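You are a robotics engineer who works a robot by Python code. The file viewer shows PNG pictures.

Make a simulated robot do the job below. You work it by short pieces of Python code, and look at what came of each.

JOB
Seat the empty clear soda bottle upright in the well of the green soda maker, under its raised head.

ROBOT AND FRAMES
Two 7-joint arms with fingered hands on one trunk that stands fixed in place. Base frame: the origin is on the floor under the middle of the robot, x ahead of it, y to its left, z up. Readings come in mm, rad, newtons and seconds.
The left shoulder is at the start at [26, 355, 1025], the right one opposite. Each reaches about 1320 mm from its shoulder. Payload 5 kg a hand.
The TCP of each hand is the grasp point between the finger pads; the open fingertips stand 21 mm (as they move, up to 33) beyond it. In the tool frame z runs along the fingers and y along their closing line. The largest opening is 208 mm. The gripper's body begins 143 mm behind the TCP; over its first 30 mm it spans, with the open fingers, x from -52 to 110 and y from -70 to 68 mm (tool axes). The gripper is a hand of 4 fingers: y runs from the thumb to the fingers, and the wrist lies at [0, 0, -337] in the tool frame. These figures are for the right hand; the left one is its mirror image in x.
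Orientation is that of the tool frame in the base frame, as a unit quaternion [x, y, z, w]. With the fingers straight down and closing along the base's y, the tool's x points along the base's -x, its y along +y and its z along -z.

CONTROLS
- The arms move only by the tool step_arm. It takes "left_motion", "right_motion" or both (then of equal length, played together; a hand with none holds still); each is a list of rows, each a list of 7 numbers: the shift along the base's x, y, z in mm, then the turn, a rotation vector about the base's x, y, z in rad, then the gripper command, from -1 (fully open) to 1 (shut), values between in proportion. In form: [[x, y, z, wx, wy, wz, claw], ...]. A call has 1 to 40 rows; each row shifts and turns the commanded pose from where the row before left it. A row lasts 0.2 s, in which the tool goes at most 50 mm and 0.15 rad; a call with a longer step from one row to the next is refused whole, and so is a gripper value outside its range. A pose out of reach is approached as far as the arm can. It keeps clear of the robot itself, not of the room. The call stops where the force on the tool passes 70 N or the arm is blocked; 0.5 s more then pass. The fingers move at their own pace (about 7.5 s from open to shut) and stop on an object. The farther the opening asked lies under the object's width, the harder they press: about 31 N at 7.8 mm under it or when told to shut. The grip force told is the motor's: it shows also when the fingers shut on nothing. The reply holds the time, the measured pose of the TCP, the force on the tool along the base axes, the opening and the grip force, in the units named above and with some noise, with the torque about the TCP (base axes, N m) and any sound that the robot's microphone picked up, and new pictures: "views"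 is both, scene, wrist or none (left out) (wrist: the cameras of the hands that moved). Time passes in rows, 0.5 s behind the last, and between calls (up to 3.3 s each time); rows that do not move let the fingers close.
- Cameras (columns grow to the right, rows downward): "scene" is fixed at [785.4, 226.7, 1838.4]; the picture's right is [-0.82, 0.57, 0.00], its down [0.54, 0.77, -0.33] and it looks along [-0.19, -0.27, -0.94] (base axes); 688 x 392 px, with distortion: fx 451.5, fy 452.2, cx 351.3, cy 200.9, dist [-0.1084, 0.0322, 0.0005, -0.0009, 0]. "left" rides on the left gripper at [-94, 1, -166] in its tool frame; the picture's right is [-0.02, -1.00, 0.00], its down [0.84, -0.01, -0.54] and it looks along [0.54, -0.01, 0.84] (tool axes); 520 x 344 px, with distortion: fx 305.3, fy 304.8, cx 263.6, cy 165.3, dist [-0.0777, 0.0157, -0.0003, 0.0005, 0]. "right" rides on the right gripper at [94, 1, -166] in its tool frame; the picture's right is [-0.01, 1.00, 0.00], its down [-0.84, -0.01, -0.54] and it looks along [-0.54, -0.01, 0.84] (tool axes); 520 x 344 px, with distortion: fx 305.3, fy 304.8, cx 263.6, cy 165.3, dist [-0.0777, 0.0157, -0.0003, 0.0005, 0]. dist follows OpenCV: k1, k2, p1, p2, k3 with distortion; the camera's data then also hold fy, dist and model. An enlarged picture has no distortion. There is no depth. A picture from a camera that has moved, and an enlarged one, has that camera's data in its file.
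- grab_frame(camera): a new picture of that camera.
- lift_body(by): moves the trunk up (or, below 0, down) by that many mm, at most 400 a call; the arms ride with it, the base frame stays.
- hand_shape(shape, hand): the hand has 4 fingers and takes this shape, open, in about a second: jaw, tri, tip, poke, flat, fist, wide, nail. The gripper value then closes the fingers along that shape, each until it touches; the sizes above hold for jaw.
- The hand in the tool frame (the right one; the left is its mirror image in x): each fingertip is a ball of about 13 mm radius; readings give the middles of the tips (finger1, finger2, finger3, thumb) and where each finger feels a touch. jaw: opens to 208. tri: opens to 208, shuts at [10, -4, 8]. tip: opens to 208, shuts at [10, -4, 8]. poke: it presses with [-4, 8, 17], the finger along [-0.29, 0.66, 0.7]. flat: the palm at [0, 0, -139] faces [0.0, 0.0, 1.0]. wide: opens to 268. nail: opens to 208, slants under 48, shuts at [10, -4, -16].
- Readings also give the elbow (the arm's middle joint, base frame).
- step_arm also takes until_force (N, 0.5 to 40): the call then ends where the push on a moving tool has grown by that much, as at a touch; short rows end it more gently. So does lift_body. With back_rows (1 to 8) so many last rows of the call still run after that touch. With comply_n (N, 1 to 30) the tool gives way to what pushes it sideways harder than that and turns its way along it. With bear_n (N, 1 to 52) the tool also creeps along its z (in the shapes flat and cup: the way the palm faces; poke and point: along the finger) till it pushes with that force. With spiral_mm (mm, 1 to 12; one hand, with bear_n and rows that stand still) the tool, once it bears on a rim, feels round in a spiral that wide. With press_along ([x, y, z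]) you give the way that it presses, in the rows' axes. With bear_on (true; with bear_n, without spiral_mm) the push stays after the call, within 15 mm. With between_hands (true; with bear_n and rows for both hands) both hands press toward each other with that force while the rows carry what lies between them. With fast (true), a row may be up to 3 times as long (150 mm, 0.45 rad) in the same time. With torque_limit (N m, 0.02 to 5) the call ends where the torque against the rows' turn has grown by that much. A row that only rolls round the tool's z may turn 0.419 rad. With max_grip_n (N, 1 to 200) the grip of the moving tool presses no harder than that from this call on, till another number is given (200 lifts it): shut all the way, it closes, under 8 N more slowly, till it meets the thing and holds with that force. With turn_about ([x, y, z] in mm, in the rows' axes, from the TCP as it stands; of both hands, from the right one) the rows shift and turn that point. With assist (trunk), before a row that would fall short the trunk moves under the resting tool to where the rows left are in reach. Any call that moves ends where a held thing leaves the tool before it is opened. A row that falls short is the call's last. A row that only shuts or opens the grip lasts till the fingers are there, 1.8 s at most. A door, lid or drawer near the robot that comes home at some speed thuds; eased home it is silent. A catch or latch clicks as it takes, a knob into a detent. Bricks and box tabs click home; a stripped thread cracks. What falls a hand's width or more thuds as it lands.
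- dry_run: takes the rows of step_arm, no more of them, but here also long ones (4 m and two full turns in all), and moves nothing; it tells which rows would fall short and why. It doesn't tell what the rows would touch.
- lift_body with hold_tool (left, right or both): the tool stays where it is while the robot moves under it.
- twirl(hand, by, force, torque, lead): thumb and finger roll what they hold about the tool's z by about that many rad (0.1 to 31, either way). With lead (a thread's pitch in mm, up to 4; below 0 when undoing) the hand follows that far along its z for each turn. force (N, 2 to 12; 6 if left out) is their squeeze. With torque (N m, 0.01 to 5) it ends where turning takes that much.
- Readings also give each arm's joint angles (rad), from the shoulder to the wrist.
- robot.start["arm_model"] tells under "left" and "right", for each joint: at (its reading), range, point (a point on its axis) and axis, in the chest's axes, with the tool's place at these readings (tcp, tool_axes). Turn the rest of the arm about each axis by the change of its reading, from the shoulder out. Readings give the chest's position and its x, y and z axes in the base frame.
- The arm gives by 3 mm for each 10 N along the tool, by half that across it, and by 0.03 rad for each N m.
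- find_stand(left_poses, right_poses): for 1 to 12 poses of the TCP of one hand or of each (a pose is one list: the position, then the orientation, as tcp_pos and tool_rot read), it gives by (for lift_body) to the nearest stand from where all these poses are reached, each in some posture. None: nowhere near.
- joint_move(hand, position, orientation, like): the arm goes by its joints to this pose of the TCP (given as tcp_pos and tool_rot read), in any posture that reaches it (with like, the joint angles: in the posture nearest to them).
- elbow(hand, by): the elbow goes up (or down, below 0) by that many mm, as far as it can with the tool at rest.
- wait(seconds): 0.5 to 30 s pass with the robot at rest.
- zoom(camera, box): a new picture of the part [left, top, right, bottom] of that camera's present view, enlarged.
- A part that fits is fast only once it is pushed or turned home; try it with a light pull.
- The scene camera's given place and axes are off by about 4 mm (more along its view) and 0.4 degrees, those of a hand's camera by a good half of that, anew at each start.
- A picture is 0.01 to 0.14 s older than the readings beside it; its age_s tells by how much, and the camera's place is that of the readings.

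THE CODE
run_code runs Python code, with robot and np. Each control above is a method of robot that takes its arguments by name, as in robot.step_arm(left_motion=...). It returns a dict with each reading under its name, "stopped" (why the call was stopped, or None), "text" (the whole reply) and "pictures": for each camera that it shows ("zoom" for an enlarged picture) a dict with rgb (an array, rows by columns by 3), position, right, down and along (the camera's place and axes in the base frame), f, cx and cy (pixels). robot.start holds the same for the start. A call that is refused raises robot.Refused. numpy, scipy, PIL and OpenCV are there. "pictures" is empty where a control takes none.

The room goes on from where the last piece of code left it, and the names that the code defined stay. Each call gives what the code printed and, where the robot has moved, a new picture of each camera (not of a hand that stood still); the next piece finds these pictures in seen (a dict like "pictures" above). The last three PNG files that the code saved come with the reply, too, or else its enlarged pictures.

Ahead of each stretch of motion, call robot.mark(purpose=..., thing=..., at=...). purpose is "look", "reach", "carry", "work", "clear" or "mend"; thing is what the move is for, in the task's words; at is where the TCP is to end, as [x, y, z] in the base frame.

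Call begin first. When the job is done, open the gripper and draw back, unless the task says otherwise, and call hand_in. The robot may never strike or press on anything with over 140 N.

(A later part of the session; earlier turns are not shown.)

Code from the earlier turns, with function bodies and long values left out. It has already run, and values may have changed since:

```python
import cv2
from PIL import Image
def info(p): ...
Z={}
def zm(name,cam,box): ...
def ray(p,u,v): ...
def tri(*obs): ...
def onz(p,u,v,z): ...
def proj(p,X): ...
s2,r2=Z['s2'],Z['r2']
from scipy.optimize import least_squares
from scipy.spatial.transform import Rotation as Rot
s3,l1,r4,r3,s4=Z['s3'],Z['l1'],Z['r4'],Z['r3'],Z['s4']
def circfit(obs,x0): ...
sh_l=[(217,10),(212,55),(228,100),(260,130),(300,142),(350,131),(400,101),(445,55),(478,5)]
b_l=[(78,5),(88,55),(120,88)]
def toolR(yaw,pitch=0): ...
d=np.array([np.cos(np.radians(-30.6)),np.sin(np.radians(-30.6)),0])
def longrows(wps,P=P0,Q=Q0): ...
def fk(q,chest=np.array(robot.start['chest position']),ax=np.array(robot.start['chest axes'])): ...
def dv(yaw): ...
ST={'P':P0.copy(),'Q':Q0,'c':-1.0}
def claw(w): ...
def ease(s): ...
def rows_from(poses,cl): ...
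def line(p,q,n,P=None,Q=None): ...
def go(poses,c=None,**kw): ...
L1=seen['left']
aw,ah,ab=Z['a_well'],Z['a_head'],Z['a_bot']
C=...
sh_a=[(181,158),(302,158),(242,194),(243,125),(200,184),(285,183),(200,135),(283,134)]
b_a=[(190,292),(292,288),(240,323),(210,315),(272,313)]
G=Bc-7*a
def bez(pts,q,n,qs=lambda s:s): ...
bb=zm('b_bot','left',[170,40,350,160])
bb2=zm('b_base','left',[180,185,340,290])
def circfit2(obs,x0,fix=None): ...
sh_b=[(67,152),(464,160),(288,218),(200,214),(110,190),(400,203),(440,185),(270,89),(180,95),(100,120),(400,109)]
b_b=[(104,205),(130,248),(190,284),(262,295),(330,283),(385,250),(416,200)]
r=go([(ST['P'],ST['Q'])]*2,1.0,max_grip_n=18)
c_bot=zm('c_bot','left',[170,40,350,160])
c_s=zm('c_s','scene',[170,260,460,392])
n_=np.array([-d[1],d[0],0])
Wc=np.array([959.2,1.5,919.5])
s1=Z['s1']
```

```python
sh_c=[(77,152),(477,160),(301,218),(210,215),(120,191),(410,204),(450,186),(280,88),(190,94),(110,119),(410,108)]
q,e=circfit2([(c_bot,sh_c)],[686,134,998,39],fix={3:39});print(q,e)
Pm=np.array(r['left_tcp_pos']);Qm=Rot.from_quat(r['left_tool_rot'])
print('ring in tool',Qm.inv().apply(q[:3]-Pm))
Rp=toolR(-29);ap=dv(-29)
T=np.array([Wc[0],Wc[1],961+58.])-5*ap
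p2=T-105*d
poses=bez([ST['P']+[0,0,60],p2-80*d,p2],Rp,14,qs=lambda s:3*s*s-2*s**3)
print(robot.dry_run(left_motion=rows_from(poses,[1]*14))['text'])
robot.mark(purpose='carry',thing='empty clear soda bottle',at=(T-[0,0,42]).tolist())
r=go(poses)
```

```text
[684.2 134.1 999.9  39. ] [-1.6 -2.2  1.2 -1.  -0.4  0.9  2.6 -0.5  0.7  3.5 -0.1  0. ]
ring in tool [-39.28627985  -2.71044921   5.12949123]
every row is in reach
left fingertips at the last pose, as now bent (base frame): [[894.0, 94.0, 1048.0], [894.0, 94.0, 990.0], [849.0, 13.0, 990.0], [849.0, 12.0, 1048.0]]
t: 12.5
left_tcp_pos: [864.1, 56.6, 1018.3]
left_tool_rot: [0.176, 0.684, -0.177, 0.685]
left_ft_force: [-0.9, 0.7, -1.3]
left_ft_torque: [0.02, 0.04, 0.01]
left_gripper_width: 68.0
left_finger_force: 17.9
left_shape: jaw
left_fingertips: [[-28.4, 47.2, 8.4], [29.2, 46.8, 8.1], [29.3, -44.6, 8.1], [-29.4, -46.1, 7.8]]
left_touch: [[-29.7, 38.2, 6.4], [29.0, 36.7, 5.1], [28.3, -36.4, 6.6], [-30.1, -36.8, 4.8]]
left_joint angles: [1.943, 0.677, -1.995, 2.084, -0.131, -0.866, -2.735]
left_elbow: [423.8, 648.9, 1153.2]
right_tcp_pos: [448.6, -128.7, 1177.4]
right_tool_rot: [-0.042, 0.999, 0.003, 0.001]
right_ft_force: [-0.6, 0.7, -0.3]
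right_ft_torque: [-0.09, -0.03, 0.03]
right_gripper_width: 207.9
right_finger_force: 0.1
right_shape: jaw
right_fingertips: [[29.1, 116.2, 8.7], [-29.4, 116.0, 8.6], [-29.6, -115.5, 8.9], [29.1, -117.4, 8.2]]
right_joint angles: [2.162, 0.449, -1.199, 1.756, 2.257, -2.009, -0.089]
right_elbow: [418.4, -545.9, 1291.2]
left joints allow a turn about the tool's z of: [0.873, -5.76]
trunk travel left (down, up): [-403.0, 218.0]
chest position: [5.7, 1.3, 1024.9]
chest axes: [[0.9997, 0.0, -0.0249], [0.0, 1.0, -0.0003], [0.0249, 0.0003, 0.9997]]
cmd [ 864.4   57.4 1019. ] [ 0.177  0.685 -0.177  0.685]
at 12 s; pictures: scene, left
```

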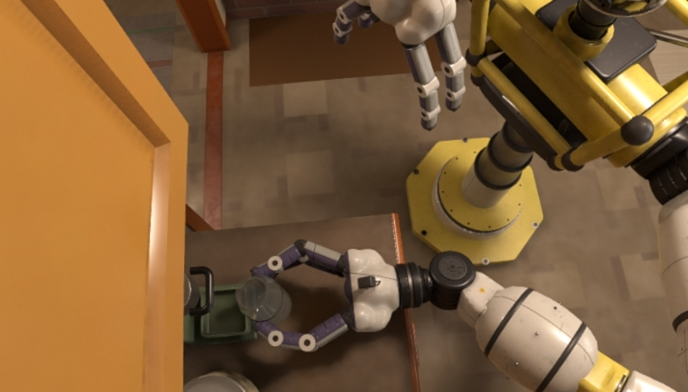

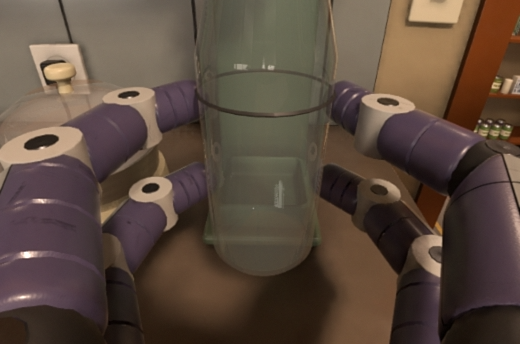

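```python
d_w=zm('d_w','left',[165,145,365,285])
d_b=zm('d_b','left',[170,40,350,160])
d_s=zm('d_s','scene',[175,255,325,355])
def enh(p,name,k=2,pts=None):
    im=p['rgb'].astype(np.uint8)
    lab=cv2.cvtColor(im,cv2.COLOR_RGB2LAB);lab[...,0]=cv2.createCLAHE(3.0,(4,4)).apply(lab[...,0]);im=cv2.cvtColor(lab,cv2.COLOR_LAB2RGB)
    im=cv2.resize(im,None,fx=k,fy=k,interpolation=cv2.INTER_CUBIC)
    if pts is not None:
        for u,v in proj(p,pts): cv2.circle(im,(int(round((u+.5)*k-.5)),int(round((v+.5)*k-.5))),2,(255,0,0),-1)
    Image.fromarray(im).save(name)
corn=np.array([[897.8,-14.3,921],[944.4,61,918.5],[1018.3,18.5,919.5],[976.3,-59,919.4],[878.6,-19.4,887.2],[937.4,79.7,884.6]])
enh(d_w,'dw.png',2,corn);enh(d_b,'db.png',1);enh(d_s,'ds.png',1)
```

```text
d_w (347, 520, 3) {'position': array([ 720.4,  138.1, 1114.2]), 'right': array([-0.4828, -0.8755,  0.0171]), 'down': array([-0.4763,  0.2462, -0.8441]), 'along': array([ 0.7349, -0.4158, -0.5359]), 'f': 740.6, 'cx': 256.6, 'cy': 49.6, 'age_s': 0.046}
d_b (347, 520, 3) {'position': array([ 720.4,  138.1, 1114.2]), 'right': array([-0.4828, -0.8755,  0.0171]), 'down': array([-0.4763,  0.2462, -0.8441]), 'along': array([ 0.7349, -0.4158, -0.5359]), 'f': 862.5, 'cx': 270.5, 'cy': 361.7, 'age_s': 0.046}
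d_s (389, 688, 3) {'position': array([ 785.4,  226.7, 1838.4]), 'right': array([-0.8184,  0.5746,  0.    ]), 'down': array([ 0.5422,  0.7722, -0.3313]), 'along': array([-0.1904, -0.2711, -0.9435]), 'f': 1688.1, 'cx': 731.7, 'cy': -202.4, 'age_s': 0.038}
at 12 s; pictures: dw.png, db.png, ds.png
```

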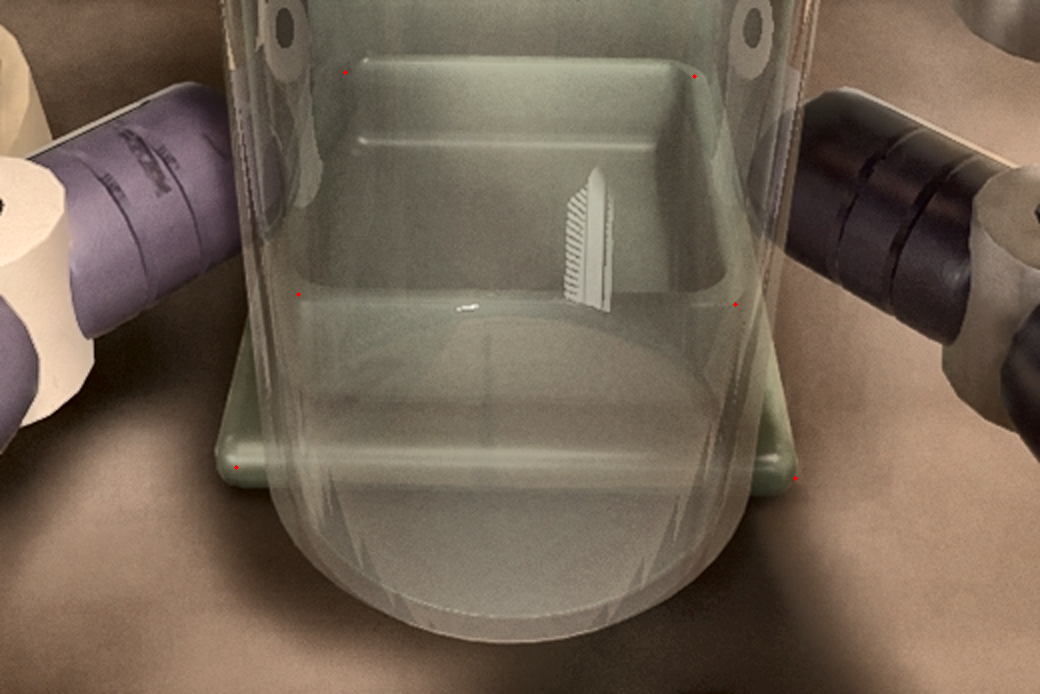

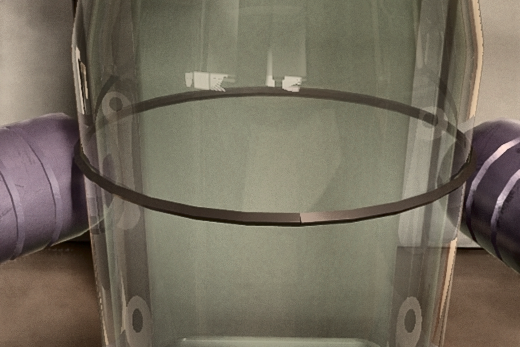

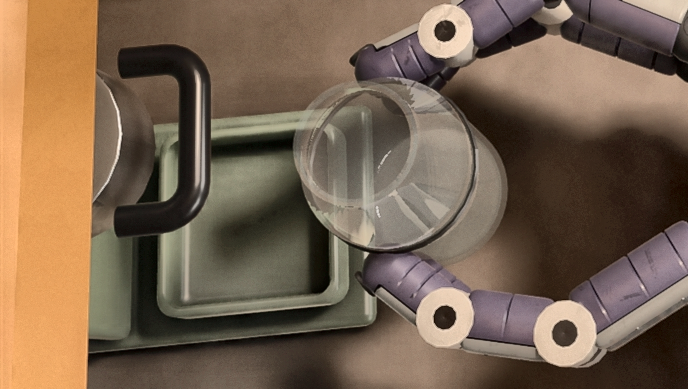

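```python
D={'FR':(728,297),'FL':(287,292),'BL':(343,60),'BR':(692,66)}
cs=[]
for k in C:
    u=np.array(D[k])/2-.25
    t=tri((aw,*C[k][0]),(d_w,*u));cs.append(t[0]);print(k,t,tri((aw,*C[k][0]),(d_w,*u),(r2,*C[k][1])))
cs=np.array(cs);Wn=cs.mean(0);print('well',Wn)
for u,v in ((330,290),(700,293),(370,59),(670,63),(697,85),(727,270),(290,265),(338,80)):
    X=onz(d_w,u/2-.25,v/2-.25,Wn[2])-Wn;print((u,v),round(X@d,1),round(X@n_,1))
for u,v in ((216,460),(797,470)):
    X=onz(d_w,u/2-.25,v/2-.25,884)-Wn;print((u,v),round(X@d,1),round(X@n_,1))
sh_d=[(77,152),(477,160),(301,218),(210,215),(120,191),(410,204),(450,186),(280,90),(190,95),(110,119),(410,109)]
qs_,e=circfit2([(d_b,sh_d)],[868,52,1058,39],fix={3:39});print(qs_,e)
b_d=[(u/2-.25,v/2-.25) for u,v in ((272,490),(305,555),(380,615),(510,643),(640,620),(715,565),(750,500))]
qb_,e=circfit2([(d_w,b_d)],[868,52,940,38.7],fix={3:38.7});print(qb_,e)
Pm=np.array(r['left_tcp_pos']);Qm=Rot.from_quat(r['left_tool_rot'])
print(Qm.inv().apply(qs_[:3]-Pm),Qm.inv().apply(qb_[:3]-Pm))
# scene cross-check
print('scene well',onz(d_s,252,219,Wn[2]),'ring',onz(d_s,389,166,qs_[2]),'mouth',onz(d_s,356,143,qs_[2]+80))
```

```text
FR (array([900.3, -16.1, 918.9]), [1.7, 1.7]) (array([898.7, -14.2, 921. ]), [2.1, 1.3, 0.9])
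FL (array([941.7,  63.8, 921.3]), [0.6, 0.6]) (array([945. ,  61.6, 918.5]), [0.9, 1.3, 0.6])
BL (array([1020.2,   17.7,  920.1]), [1.5, 1.5]) (array([1018.8,   18.4,  920.3]), [1.0, 2.1, 1.1])
BR (array([979.9, -61.9, 917.8]), [1.7, 1.7]) (array([976.9, -59.1, 920. ]), [1.8, 1.8, 0.1])
well [9.60525e+02 8.75000e-01 9.19525e+02]
(330, 290) -44.2 36.9
(700, 293) -41.3 -38.5
(370, 59) 47.4 39.0
(670, 63) 49.9 -37.7
(697, 85) 39.6 -43.8
(727, 270) -33.6 -44.7
(290, 265) -36.6 46.3
(338, 80) 36.8 45.8
(216, 460) -57.7 60.7
(797, 470) -54.9 -60.7
[ 867.7   54.3 1058.8   39. ] [-1.5 -2.2  1.  -0.9  0.   0.7  2.6  0.4  0.6  2.6  0.1  0. ]
[869.8  52.6 939.7  38.7] [-0.2  0.4 -0.4  0.6 -0.6  0.1  0.1  0. ]
[-40.49229607  -0.31359655   4.33308391] [78.61252969 -0.66508416  6.78806587]
scene well [944.3  10.4 919.5] ring [ 857.6   58.4 1058.8] mouth [ 856.4   60.  1138.8]
at 12 s; pictures: none, as the robot has not moved
```

```python
Wn=np.array([960.3,1.3,919.5])
T=np.array([Wn[0],Wn[1],1014.])-Rp.apply([0,-0.6,6.3])
robot.mark(purpose='carry',thing='empty clear soda bottle',at=[T[0],T[1],976.])
r=go(bez([T+[0,0,5]-15*d,T],Rp,7))
e_w=zm('e_w','left',[150,170,380,330])
e_s=zm('e_s','scene',[175,255,325,355])
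enh(e_w,'ew.png',2,corn);enh(e_s,'es.png',1)
```

```text
t: 14.3
left_tcp_pos: [954.1, 2.9, 1013.8]
left_tool_rot: [0.176, 0.684, -0.178, 0.685]
left_ft_force: [-0.1, 0.8, -0.4]
left_ft_torque: [0.01, 0.01, -0.02]
left_gripper_width: 68.0
left_finger_force: 18.3
left_shape: jaw
left_fingertips: [[-28.4, 47.2, 8.4], [29.2, 46.8, 8.1], [29.3, -44.6, 8.1], [-29.4, -46.1, 7.8]]
left_touch: [[-30.0, 36.5, 6.4], [29.1, 37.2, 5.6], [29.4, -36.4, 5.6], [-29.7, -36.7, 6.2]]
left_joint angles: [1.887, 0.52, -1.965, 1.82, -0.134, -0.764, -2.704]
left_elbow: [471.0, 576.9, 1143.2]
right_tcp_pos: [448.8, -129.0, 1177.2]
right_tool_rot: [-0.042, 0.999, 0.002, 0.001]
right_ft_force: [-0.5, -0.4, -0.3]
right_ft_torque: [0.01, -0.01, 0.0]
right_gripper_width: 207.9
right_finger_force: 0.0
right_shape: jaw
right_fingertips: [[29.1, 116.2, 8.7], [-29.4, 116.0, 8.6], [-29.6, -115.5, 8.9], [29.1, -117.4, 8.2]]
right_joint angles: [2.162, 0.449, -1.199, 1.756, 2.257, -2.009, -0.089]
right_elbow: [418.4, -545.9, 1291.2]
left joints allow a turn about the tool's z of: [1.047, -5.061]
trunk travel left (down, up): [-403.0, 218.0]
chest position: [5.8, 1.1, 1024.9]
chest axes: [[0.9997, 0.0, -0.025], [0.0, 1.0, 0.0], [0.025, 0.0, 0.9997]]
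cmd [ 955.1    4.9 1014. ] [ 0.177  0.685 -0.177  0.685]
e_w (347, 520, 3) {'position': array([ 810.4,   83.8, 1107.5]), 'right': array([-0.4848, -0.8744,  0.0176]), 'down': array([-0.4768,  0.2474, -0.8435]), 'along': array([ 0.7332, -0.4173, -0.5369]), 'f': 637.6, 'cx': 257.1, 'cy': -10.0, 'age_s': 0.029}
e_s (389, 688, 3) {'position': array([ 785.4,  226.7, 1838.4]), 'right': array([-0.8184,  0.5746,  0.    ]), 'down': array([ 0.5422,  0.7722, -0.3313]), 'along': array([-0.1904, -0.2711, -0.9435]), 'f': 1688.1, 'cx': 731.7, 'cy': -202.4, 'age_s': 0.021}
at 14 s; pictures: scene, left, ew.png, es.png
```

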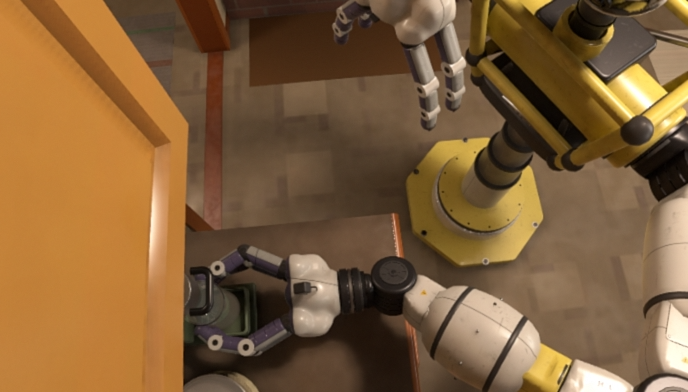

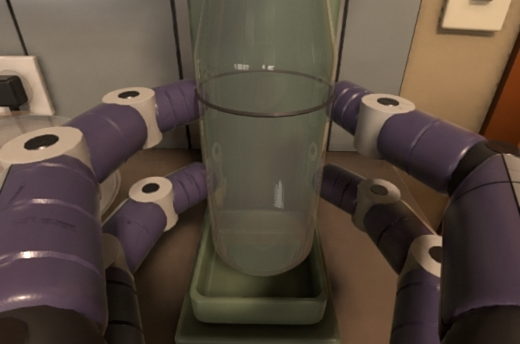

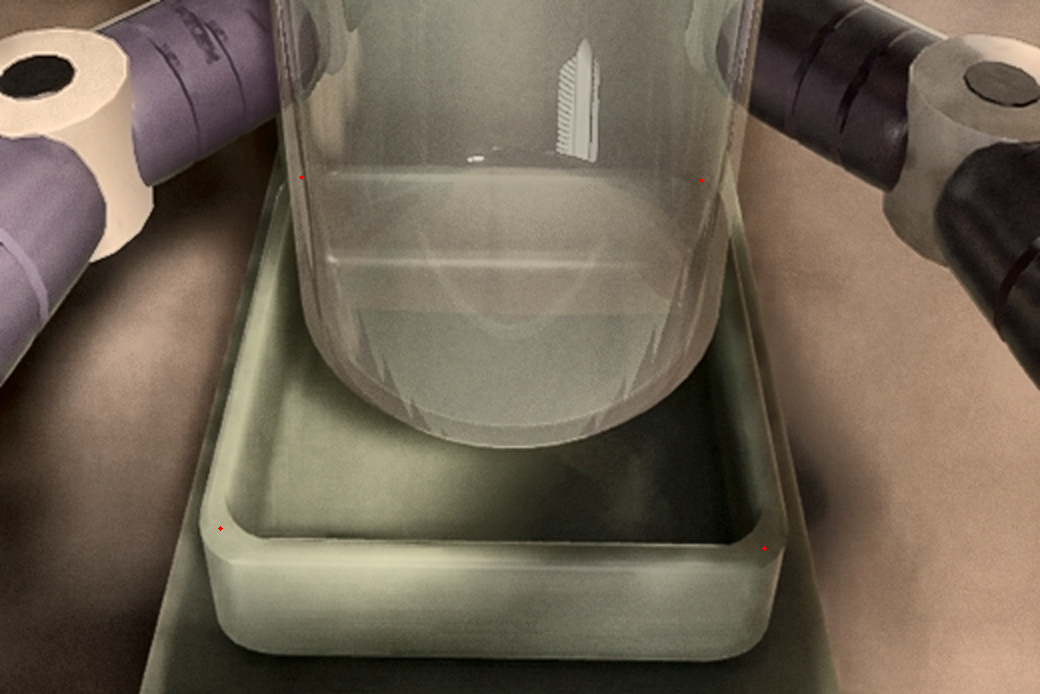

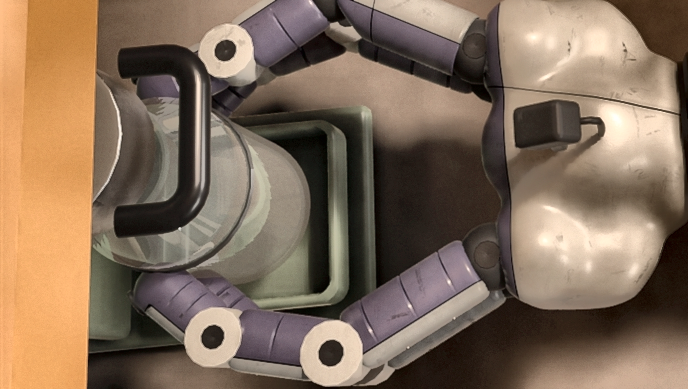

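```python
b_e=[(u/2-.25,v/2-.25) for u,v in ((304,315),(335,375),(400,425),(512,448),(630,425),(690,378),(718,325))]
qb_,e=circfit2([(e_w,b_e)],[960,0,935,38.7],fix={3:38.7});print(qb_,e)
for u,v in ((270,538),(720,544),(226,500),(764,510),(283,240),(722,250),(340,174),(640,178)):
    X=onz(e_w,u/2-.25,v/2-.25,919.5)-qb_[:3];print((u,v),round(X@d,1),round(X@n_,1))
```

```text
[958.7  -1.4 934.1  38.7] [-0.1  0.3 -0.4  0.6 -0.6  0.1  0.1 -0. ]
(270, 538) -46.2 37.8
(720, 544) -44.4 -35.3
(226, 500) -39.5 46.4
(764, 510) -37.8 -43.4
(283, 240) 21.6 47.9
(722, 250) 22.9 -43.0
(340, 174) 42.6 39.1
(640, 178) 44.5 -27.3
at 14 s; pictures: none, as the robot has not moved
```

```python
Pc=ST['P']-1.3*d+1.7*n_
zs=list(np.arange(-5,-30.1,-5))+list(np.arange(-32,-48.1,-2))
robot.mark(purpose='carry',thing='empty clear soda bottle',at=[Pc[0],Pc[1],975.])
r=go([(Pc+[0,0,z],Rp) for z in zs],until_force=3.5)
```

```text
t: 16.9
left_tcp_pos: [953.7, 6.3, 979.6]
left_tool_rot: [0.176, 0.683, -0.178, 0.686]
left_ft_force: [-0.3, -0.3, 0.2]
left_ft_torque: [0.01, 0.02, 0.03]
left_gripper_width: 68.0
left_finger_force: 17.7
left_shape: jaw
left_fingertips: [[-28.4, 47.2, 8.4], [29.2, 46.8, 8.1], [29.3, -44.6, 8.1], [-30.1, -45.8, 8.1]]
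left_touch: [[-30.6, 36.8, 6.0], [28.8, 37.0, 5.6], [28.8, -35.9, 5.5], [-30.3, -36.1, 5.9]]
left_joint angles: [1.833, 0.524, -1.967, 1.819, -0.199, -0.78, -2.683]
left_elbow: [475.1, 581.4, 1120.3]
right_tcp_pos: [448.7, -129.0, 1177.2]
right_tool_rot: [-0.042, 0.999, 0.003, 0.001]
right_ft_force: [0.0, -0.2, 0.8]
right_ft_torque: [0.03, 0.0, -0.02]
right_gripper_width: 207.9
right_finger_force: 0.0
right_shape: jaw
right_fingertips: [[29.1, 116.2, 8.7], [-29.4, 116.0, 8.6], [-29.6, -115.5, 8.9], [29.1, -117.4, 8.2]]
right_joint angles: [2.162, 0.449, -1.197, 1.756, 2.257, -2.009, -0.089]
right_elbow: [418.4, -545.9, 1291.2]
left joints allow a turn about the tool's z of: [1.047, -5.061]
trunk travel left (down, up): [-404.0, 217.0]
chest position: [5.7, 1.1, 1024.9]
chest axes: [[0.9997, 0.0, -0.0249], [0.0, 1.0, 0.0], [0.0249, 0.0, 0.9997]]
stopped in row 11 (left hand): the force on the tool changed by as much as was asked; the commanded pose now lies on the row's line, as far along as the tool got
cmd [953.7   6.3 979.6] [ 0.176  0.683 -0.178  0.686]
at 17 s; pictures: scene, left
```

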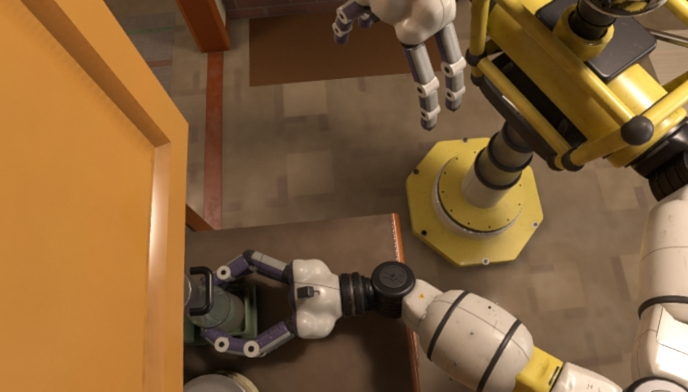

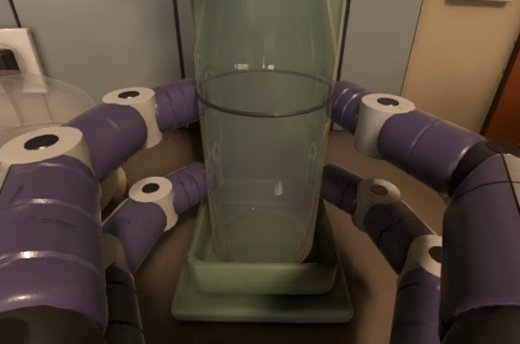

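```python
Pe=ST['P']-190*ap+[0,0,50]
robot.mark(purpose='clear',thing='empty clear soda bottle',at=Pe.tolist())
r=go([(ST['P'],ST['Q'])],claw(102))
if r['left_gripper_width']>95:
    r=go(bez([ST['P']-110*ap,Pe],ST['Q'],10))
```

```text
t: 18.1
left_tcp_pos: [953.7, 6.4, 979.4]
left_tool_rot: [0.176, 0.684, -0.177, 0.685]
left_ft_force: [0.3, 0.0, 0.6]
left_mean force: [-0.11, 0.19, -0.05]
left_ft_torque: [-0.03, 0.02, -0.02]
left_gripper_width: 102.0
left_finger_force: 0.0
left_shape: jaw
left_fingertips: [[-29.1, 64.2, 7.3], [28.8, 63.9, 7.6], [29.3, -63.6, 8.5], [-30.1, -63.5, 7.6]]
left_joint angles: [1.833, 0.524, -1.967, 1.819, -0.199, -0.78, -2.683]
left_elbow: [475.1, 581.4, 1120.3]
right_tcp_pos: [448.7, -129.0, 1177.3]
right_tool_rot: [-0.042, 0.999, 0.003, 0.001]
right_ft_force: [0.0, 0.5, 0.8]
right_mean force: [-0.04, 0.2, -0.16]
right_ft_torque: [-0.03, 0.01, -0.01]
right_gripper_width: 207.9
right_finger_force: 0.1
right_shape: jaw
right_fingertips: [[29.1, 116.2, 8.7], [-29.4, 116.0, 8.6], [-29.6, -115.5, 8.9], [29.1, -117.4, 8.2]]
right_joint angles: [2.162, 0.449, -1.197, 1.756, 2.257, -2.009, -0.089]
right_elbow: [418.4, -545.9, 1291.2]
left joints allow a turn about the tool's z of: [1.047, -5.061]
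trunk travel left (down, up): [-404.0, 217.0]
chest position: [5.7, 1.1, 1024.9]
chest axes: [[0.9997, 0.0, -0.0249], [0.0, 1.0, 0.0], [0.0249, 0.0, 0.9997]]
cmd [953.7   6.3 979.6] [ 0.176  0.683 -0.178  0.686]
t: 20.5
left_tcp_pos: [787.6, 98.3, 1030.3]
left_tool_rot: [0.176, 0.685, -0.177, 0.685]
left_ft_force: [-0.1, 0.2, -0.2]
left_ft_torque: [0.01, 0.0, -0.01]
left_gripper_width: 102.3
left_finger_force: 0.0
left_shape: jaw
left_fingertips: [[-29.1, 64.2, 7.3], [28.8, 63.9, 7.6], [29.3, -63.6, 8.5], [-30.1, -63.5, 7.6]]
left_joint angles: [1.99, 0.812, -2.004, 2.285, -0.103, -0.923, -2.787]
left_elbow: [377.9, 701.2, 1153.5]
right_tcp_pos: [448.7, -129.2, 1177.3]
right_tool_rot: [-0.042, 0.999, 0.003, 0.001]
right_ft_force: [0.4, -0.3, 0.7]
right_ft_torque: [-0.01, 0.03, -0.01]
right_gripper_width: 207.9
right_finger_force: 0.2
right_shape: jaw
right_fingertips: [[29.1, 116.2, 8.7], [-29.4, 116.0, 8.6], [-29.6, -115.5, 8.9], [29.1, -117.4, 8.2]]
right_joint angles: [2.162, 0.449, -1.197, 1.756, 2.257, -2.009, -0.089]
right_elbow: [418.4, -545.9, 1291.2]
left joints allow a turn about the tool's z of: [0.698, -6.283]
trunk travel left (down, up): [-404.0, 217.0]
chest position: [5.8, 1.0, 1024.9]
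chest axes: [[0.9997, -0.0001, -0.025], [0.0001, 1.0, 0.0001], [0.025, -0.0001, 0.9997]]
cmd [ 787.5   98.4 1029.6] [ 0.176  0.683 -0.178  0.686]
at 20 s; pictures: scene, left
```

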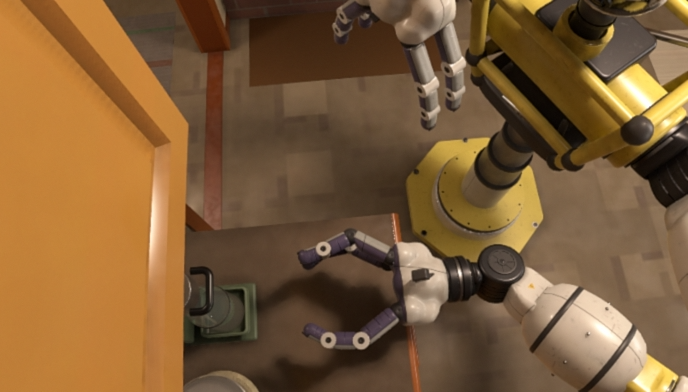

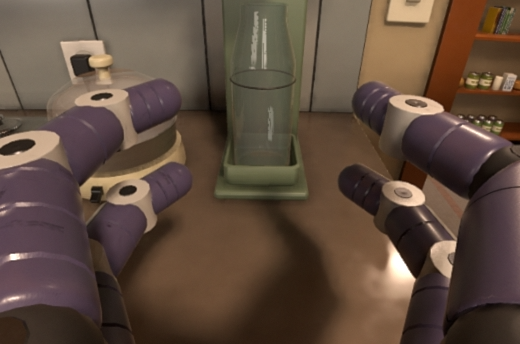

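```python
f_l=zm('f_l','left',[120,0,420,205])
f_r=zm('f_r','right',[225,245,375,344])
f_s=zm('f_s','scene',[170,255,310,350])
print(proj(f_l,np.array([[959.5,2,z] for z in (896,1017,1097)])))
```

```text
f_l (347, 520, 3) {'position': array([ 644.1,  178.4, 1124.5]), 'right': array([-0.4851, -0.8743,  0.0174]), 'down': array([-0.4767,  0.2478, -0.8435]), 'along': array([ 0.7331, -0.4175, -0.5369]), 'f': 496.6, 'cx': 249.0, 'cy': 280.4, 'age_s': 0.037}
f_r (347, 520, 3) {'position': array([ 355.4, -137. , 1341.2]), 'right': array([-0.0709,  0.9974,  0.0027]), 'down': array([0.8408, 0.0583, 0.5383]), 'along': array([ 0.5367,  0.0404, -0.8428]), 'f': 1004.9, 'cx': 135.3, 'cy': -264.5, 'age_s': 0.027}
f_s (389, 688, 3) {'position': array([ 785.4,  226.7, 1838.4]), 'right': array([-0.8184,  0.5746,  0.    ]), 'down': array([ 0.5422,  0.7722, -0.3313]), 'along': array([-0.1904, -0.2711, -0.9435]), 'f': 1774.6, 'cx': 791.3, 'cy': -212.8, 'age_s': 0.029}
[[245.80595155 278.8629211 ]
 [248.11725536 138.7997586 ]
 [250.16133291  14.9302939 ]]
at 20 s; pictures: 049_zoom.png, 050_zoom.png, 051_zoom.png
```

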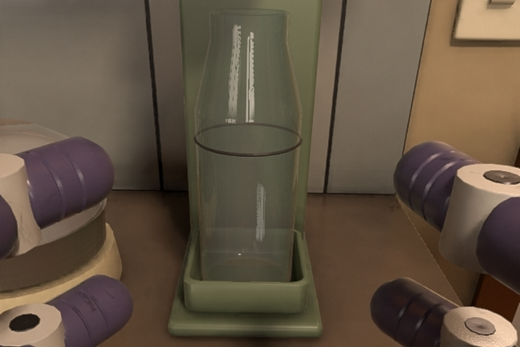

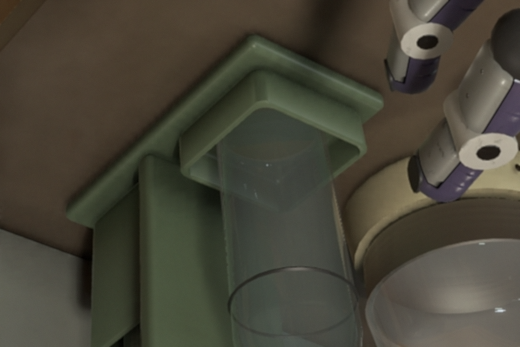

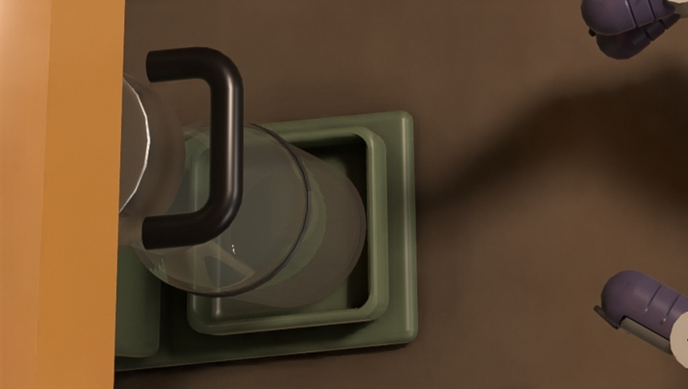

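Request:
hand_in()

```text
Handed in.
```

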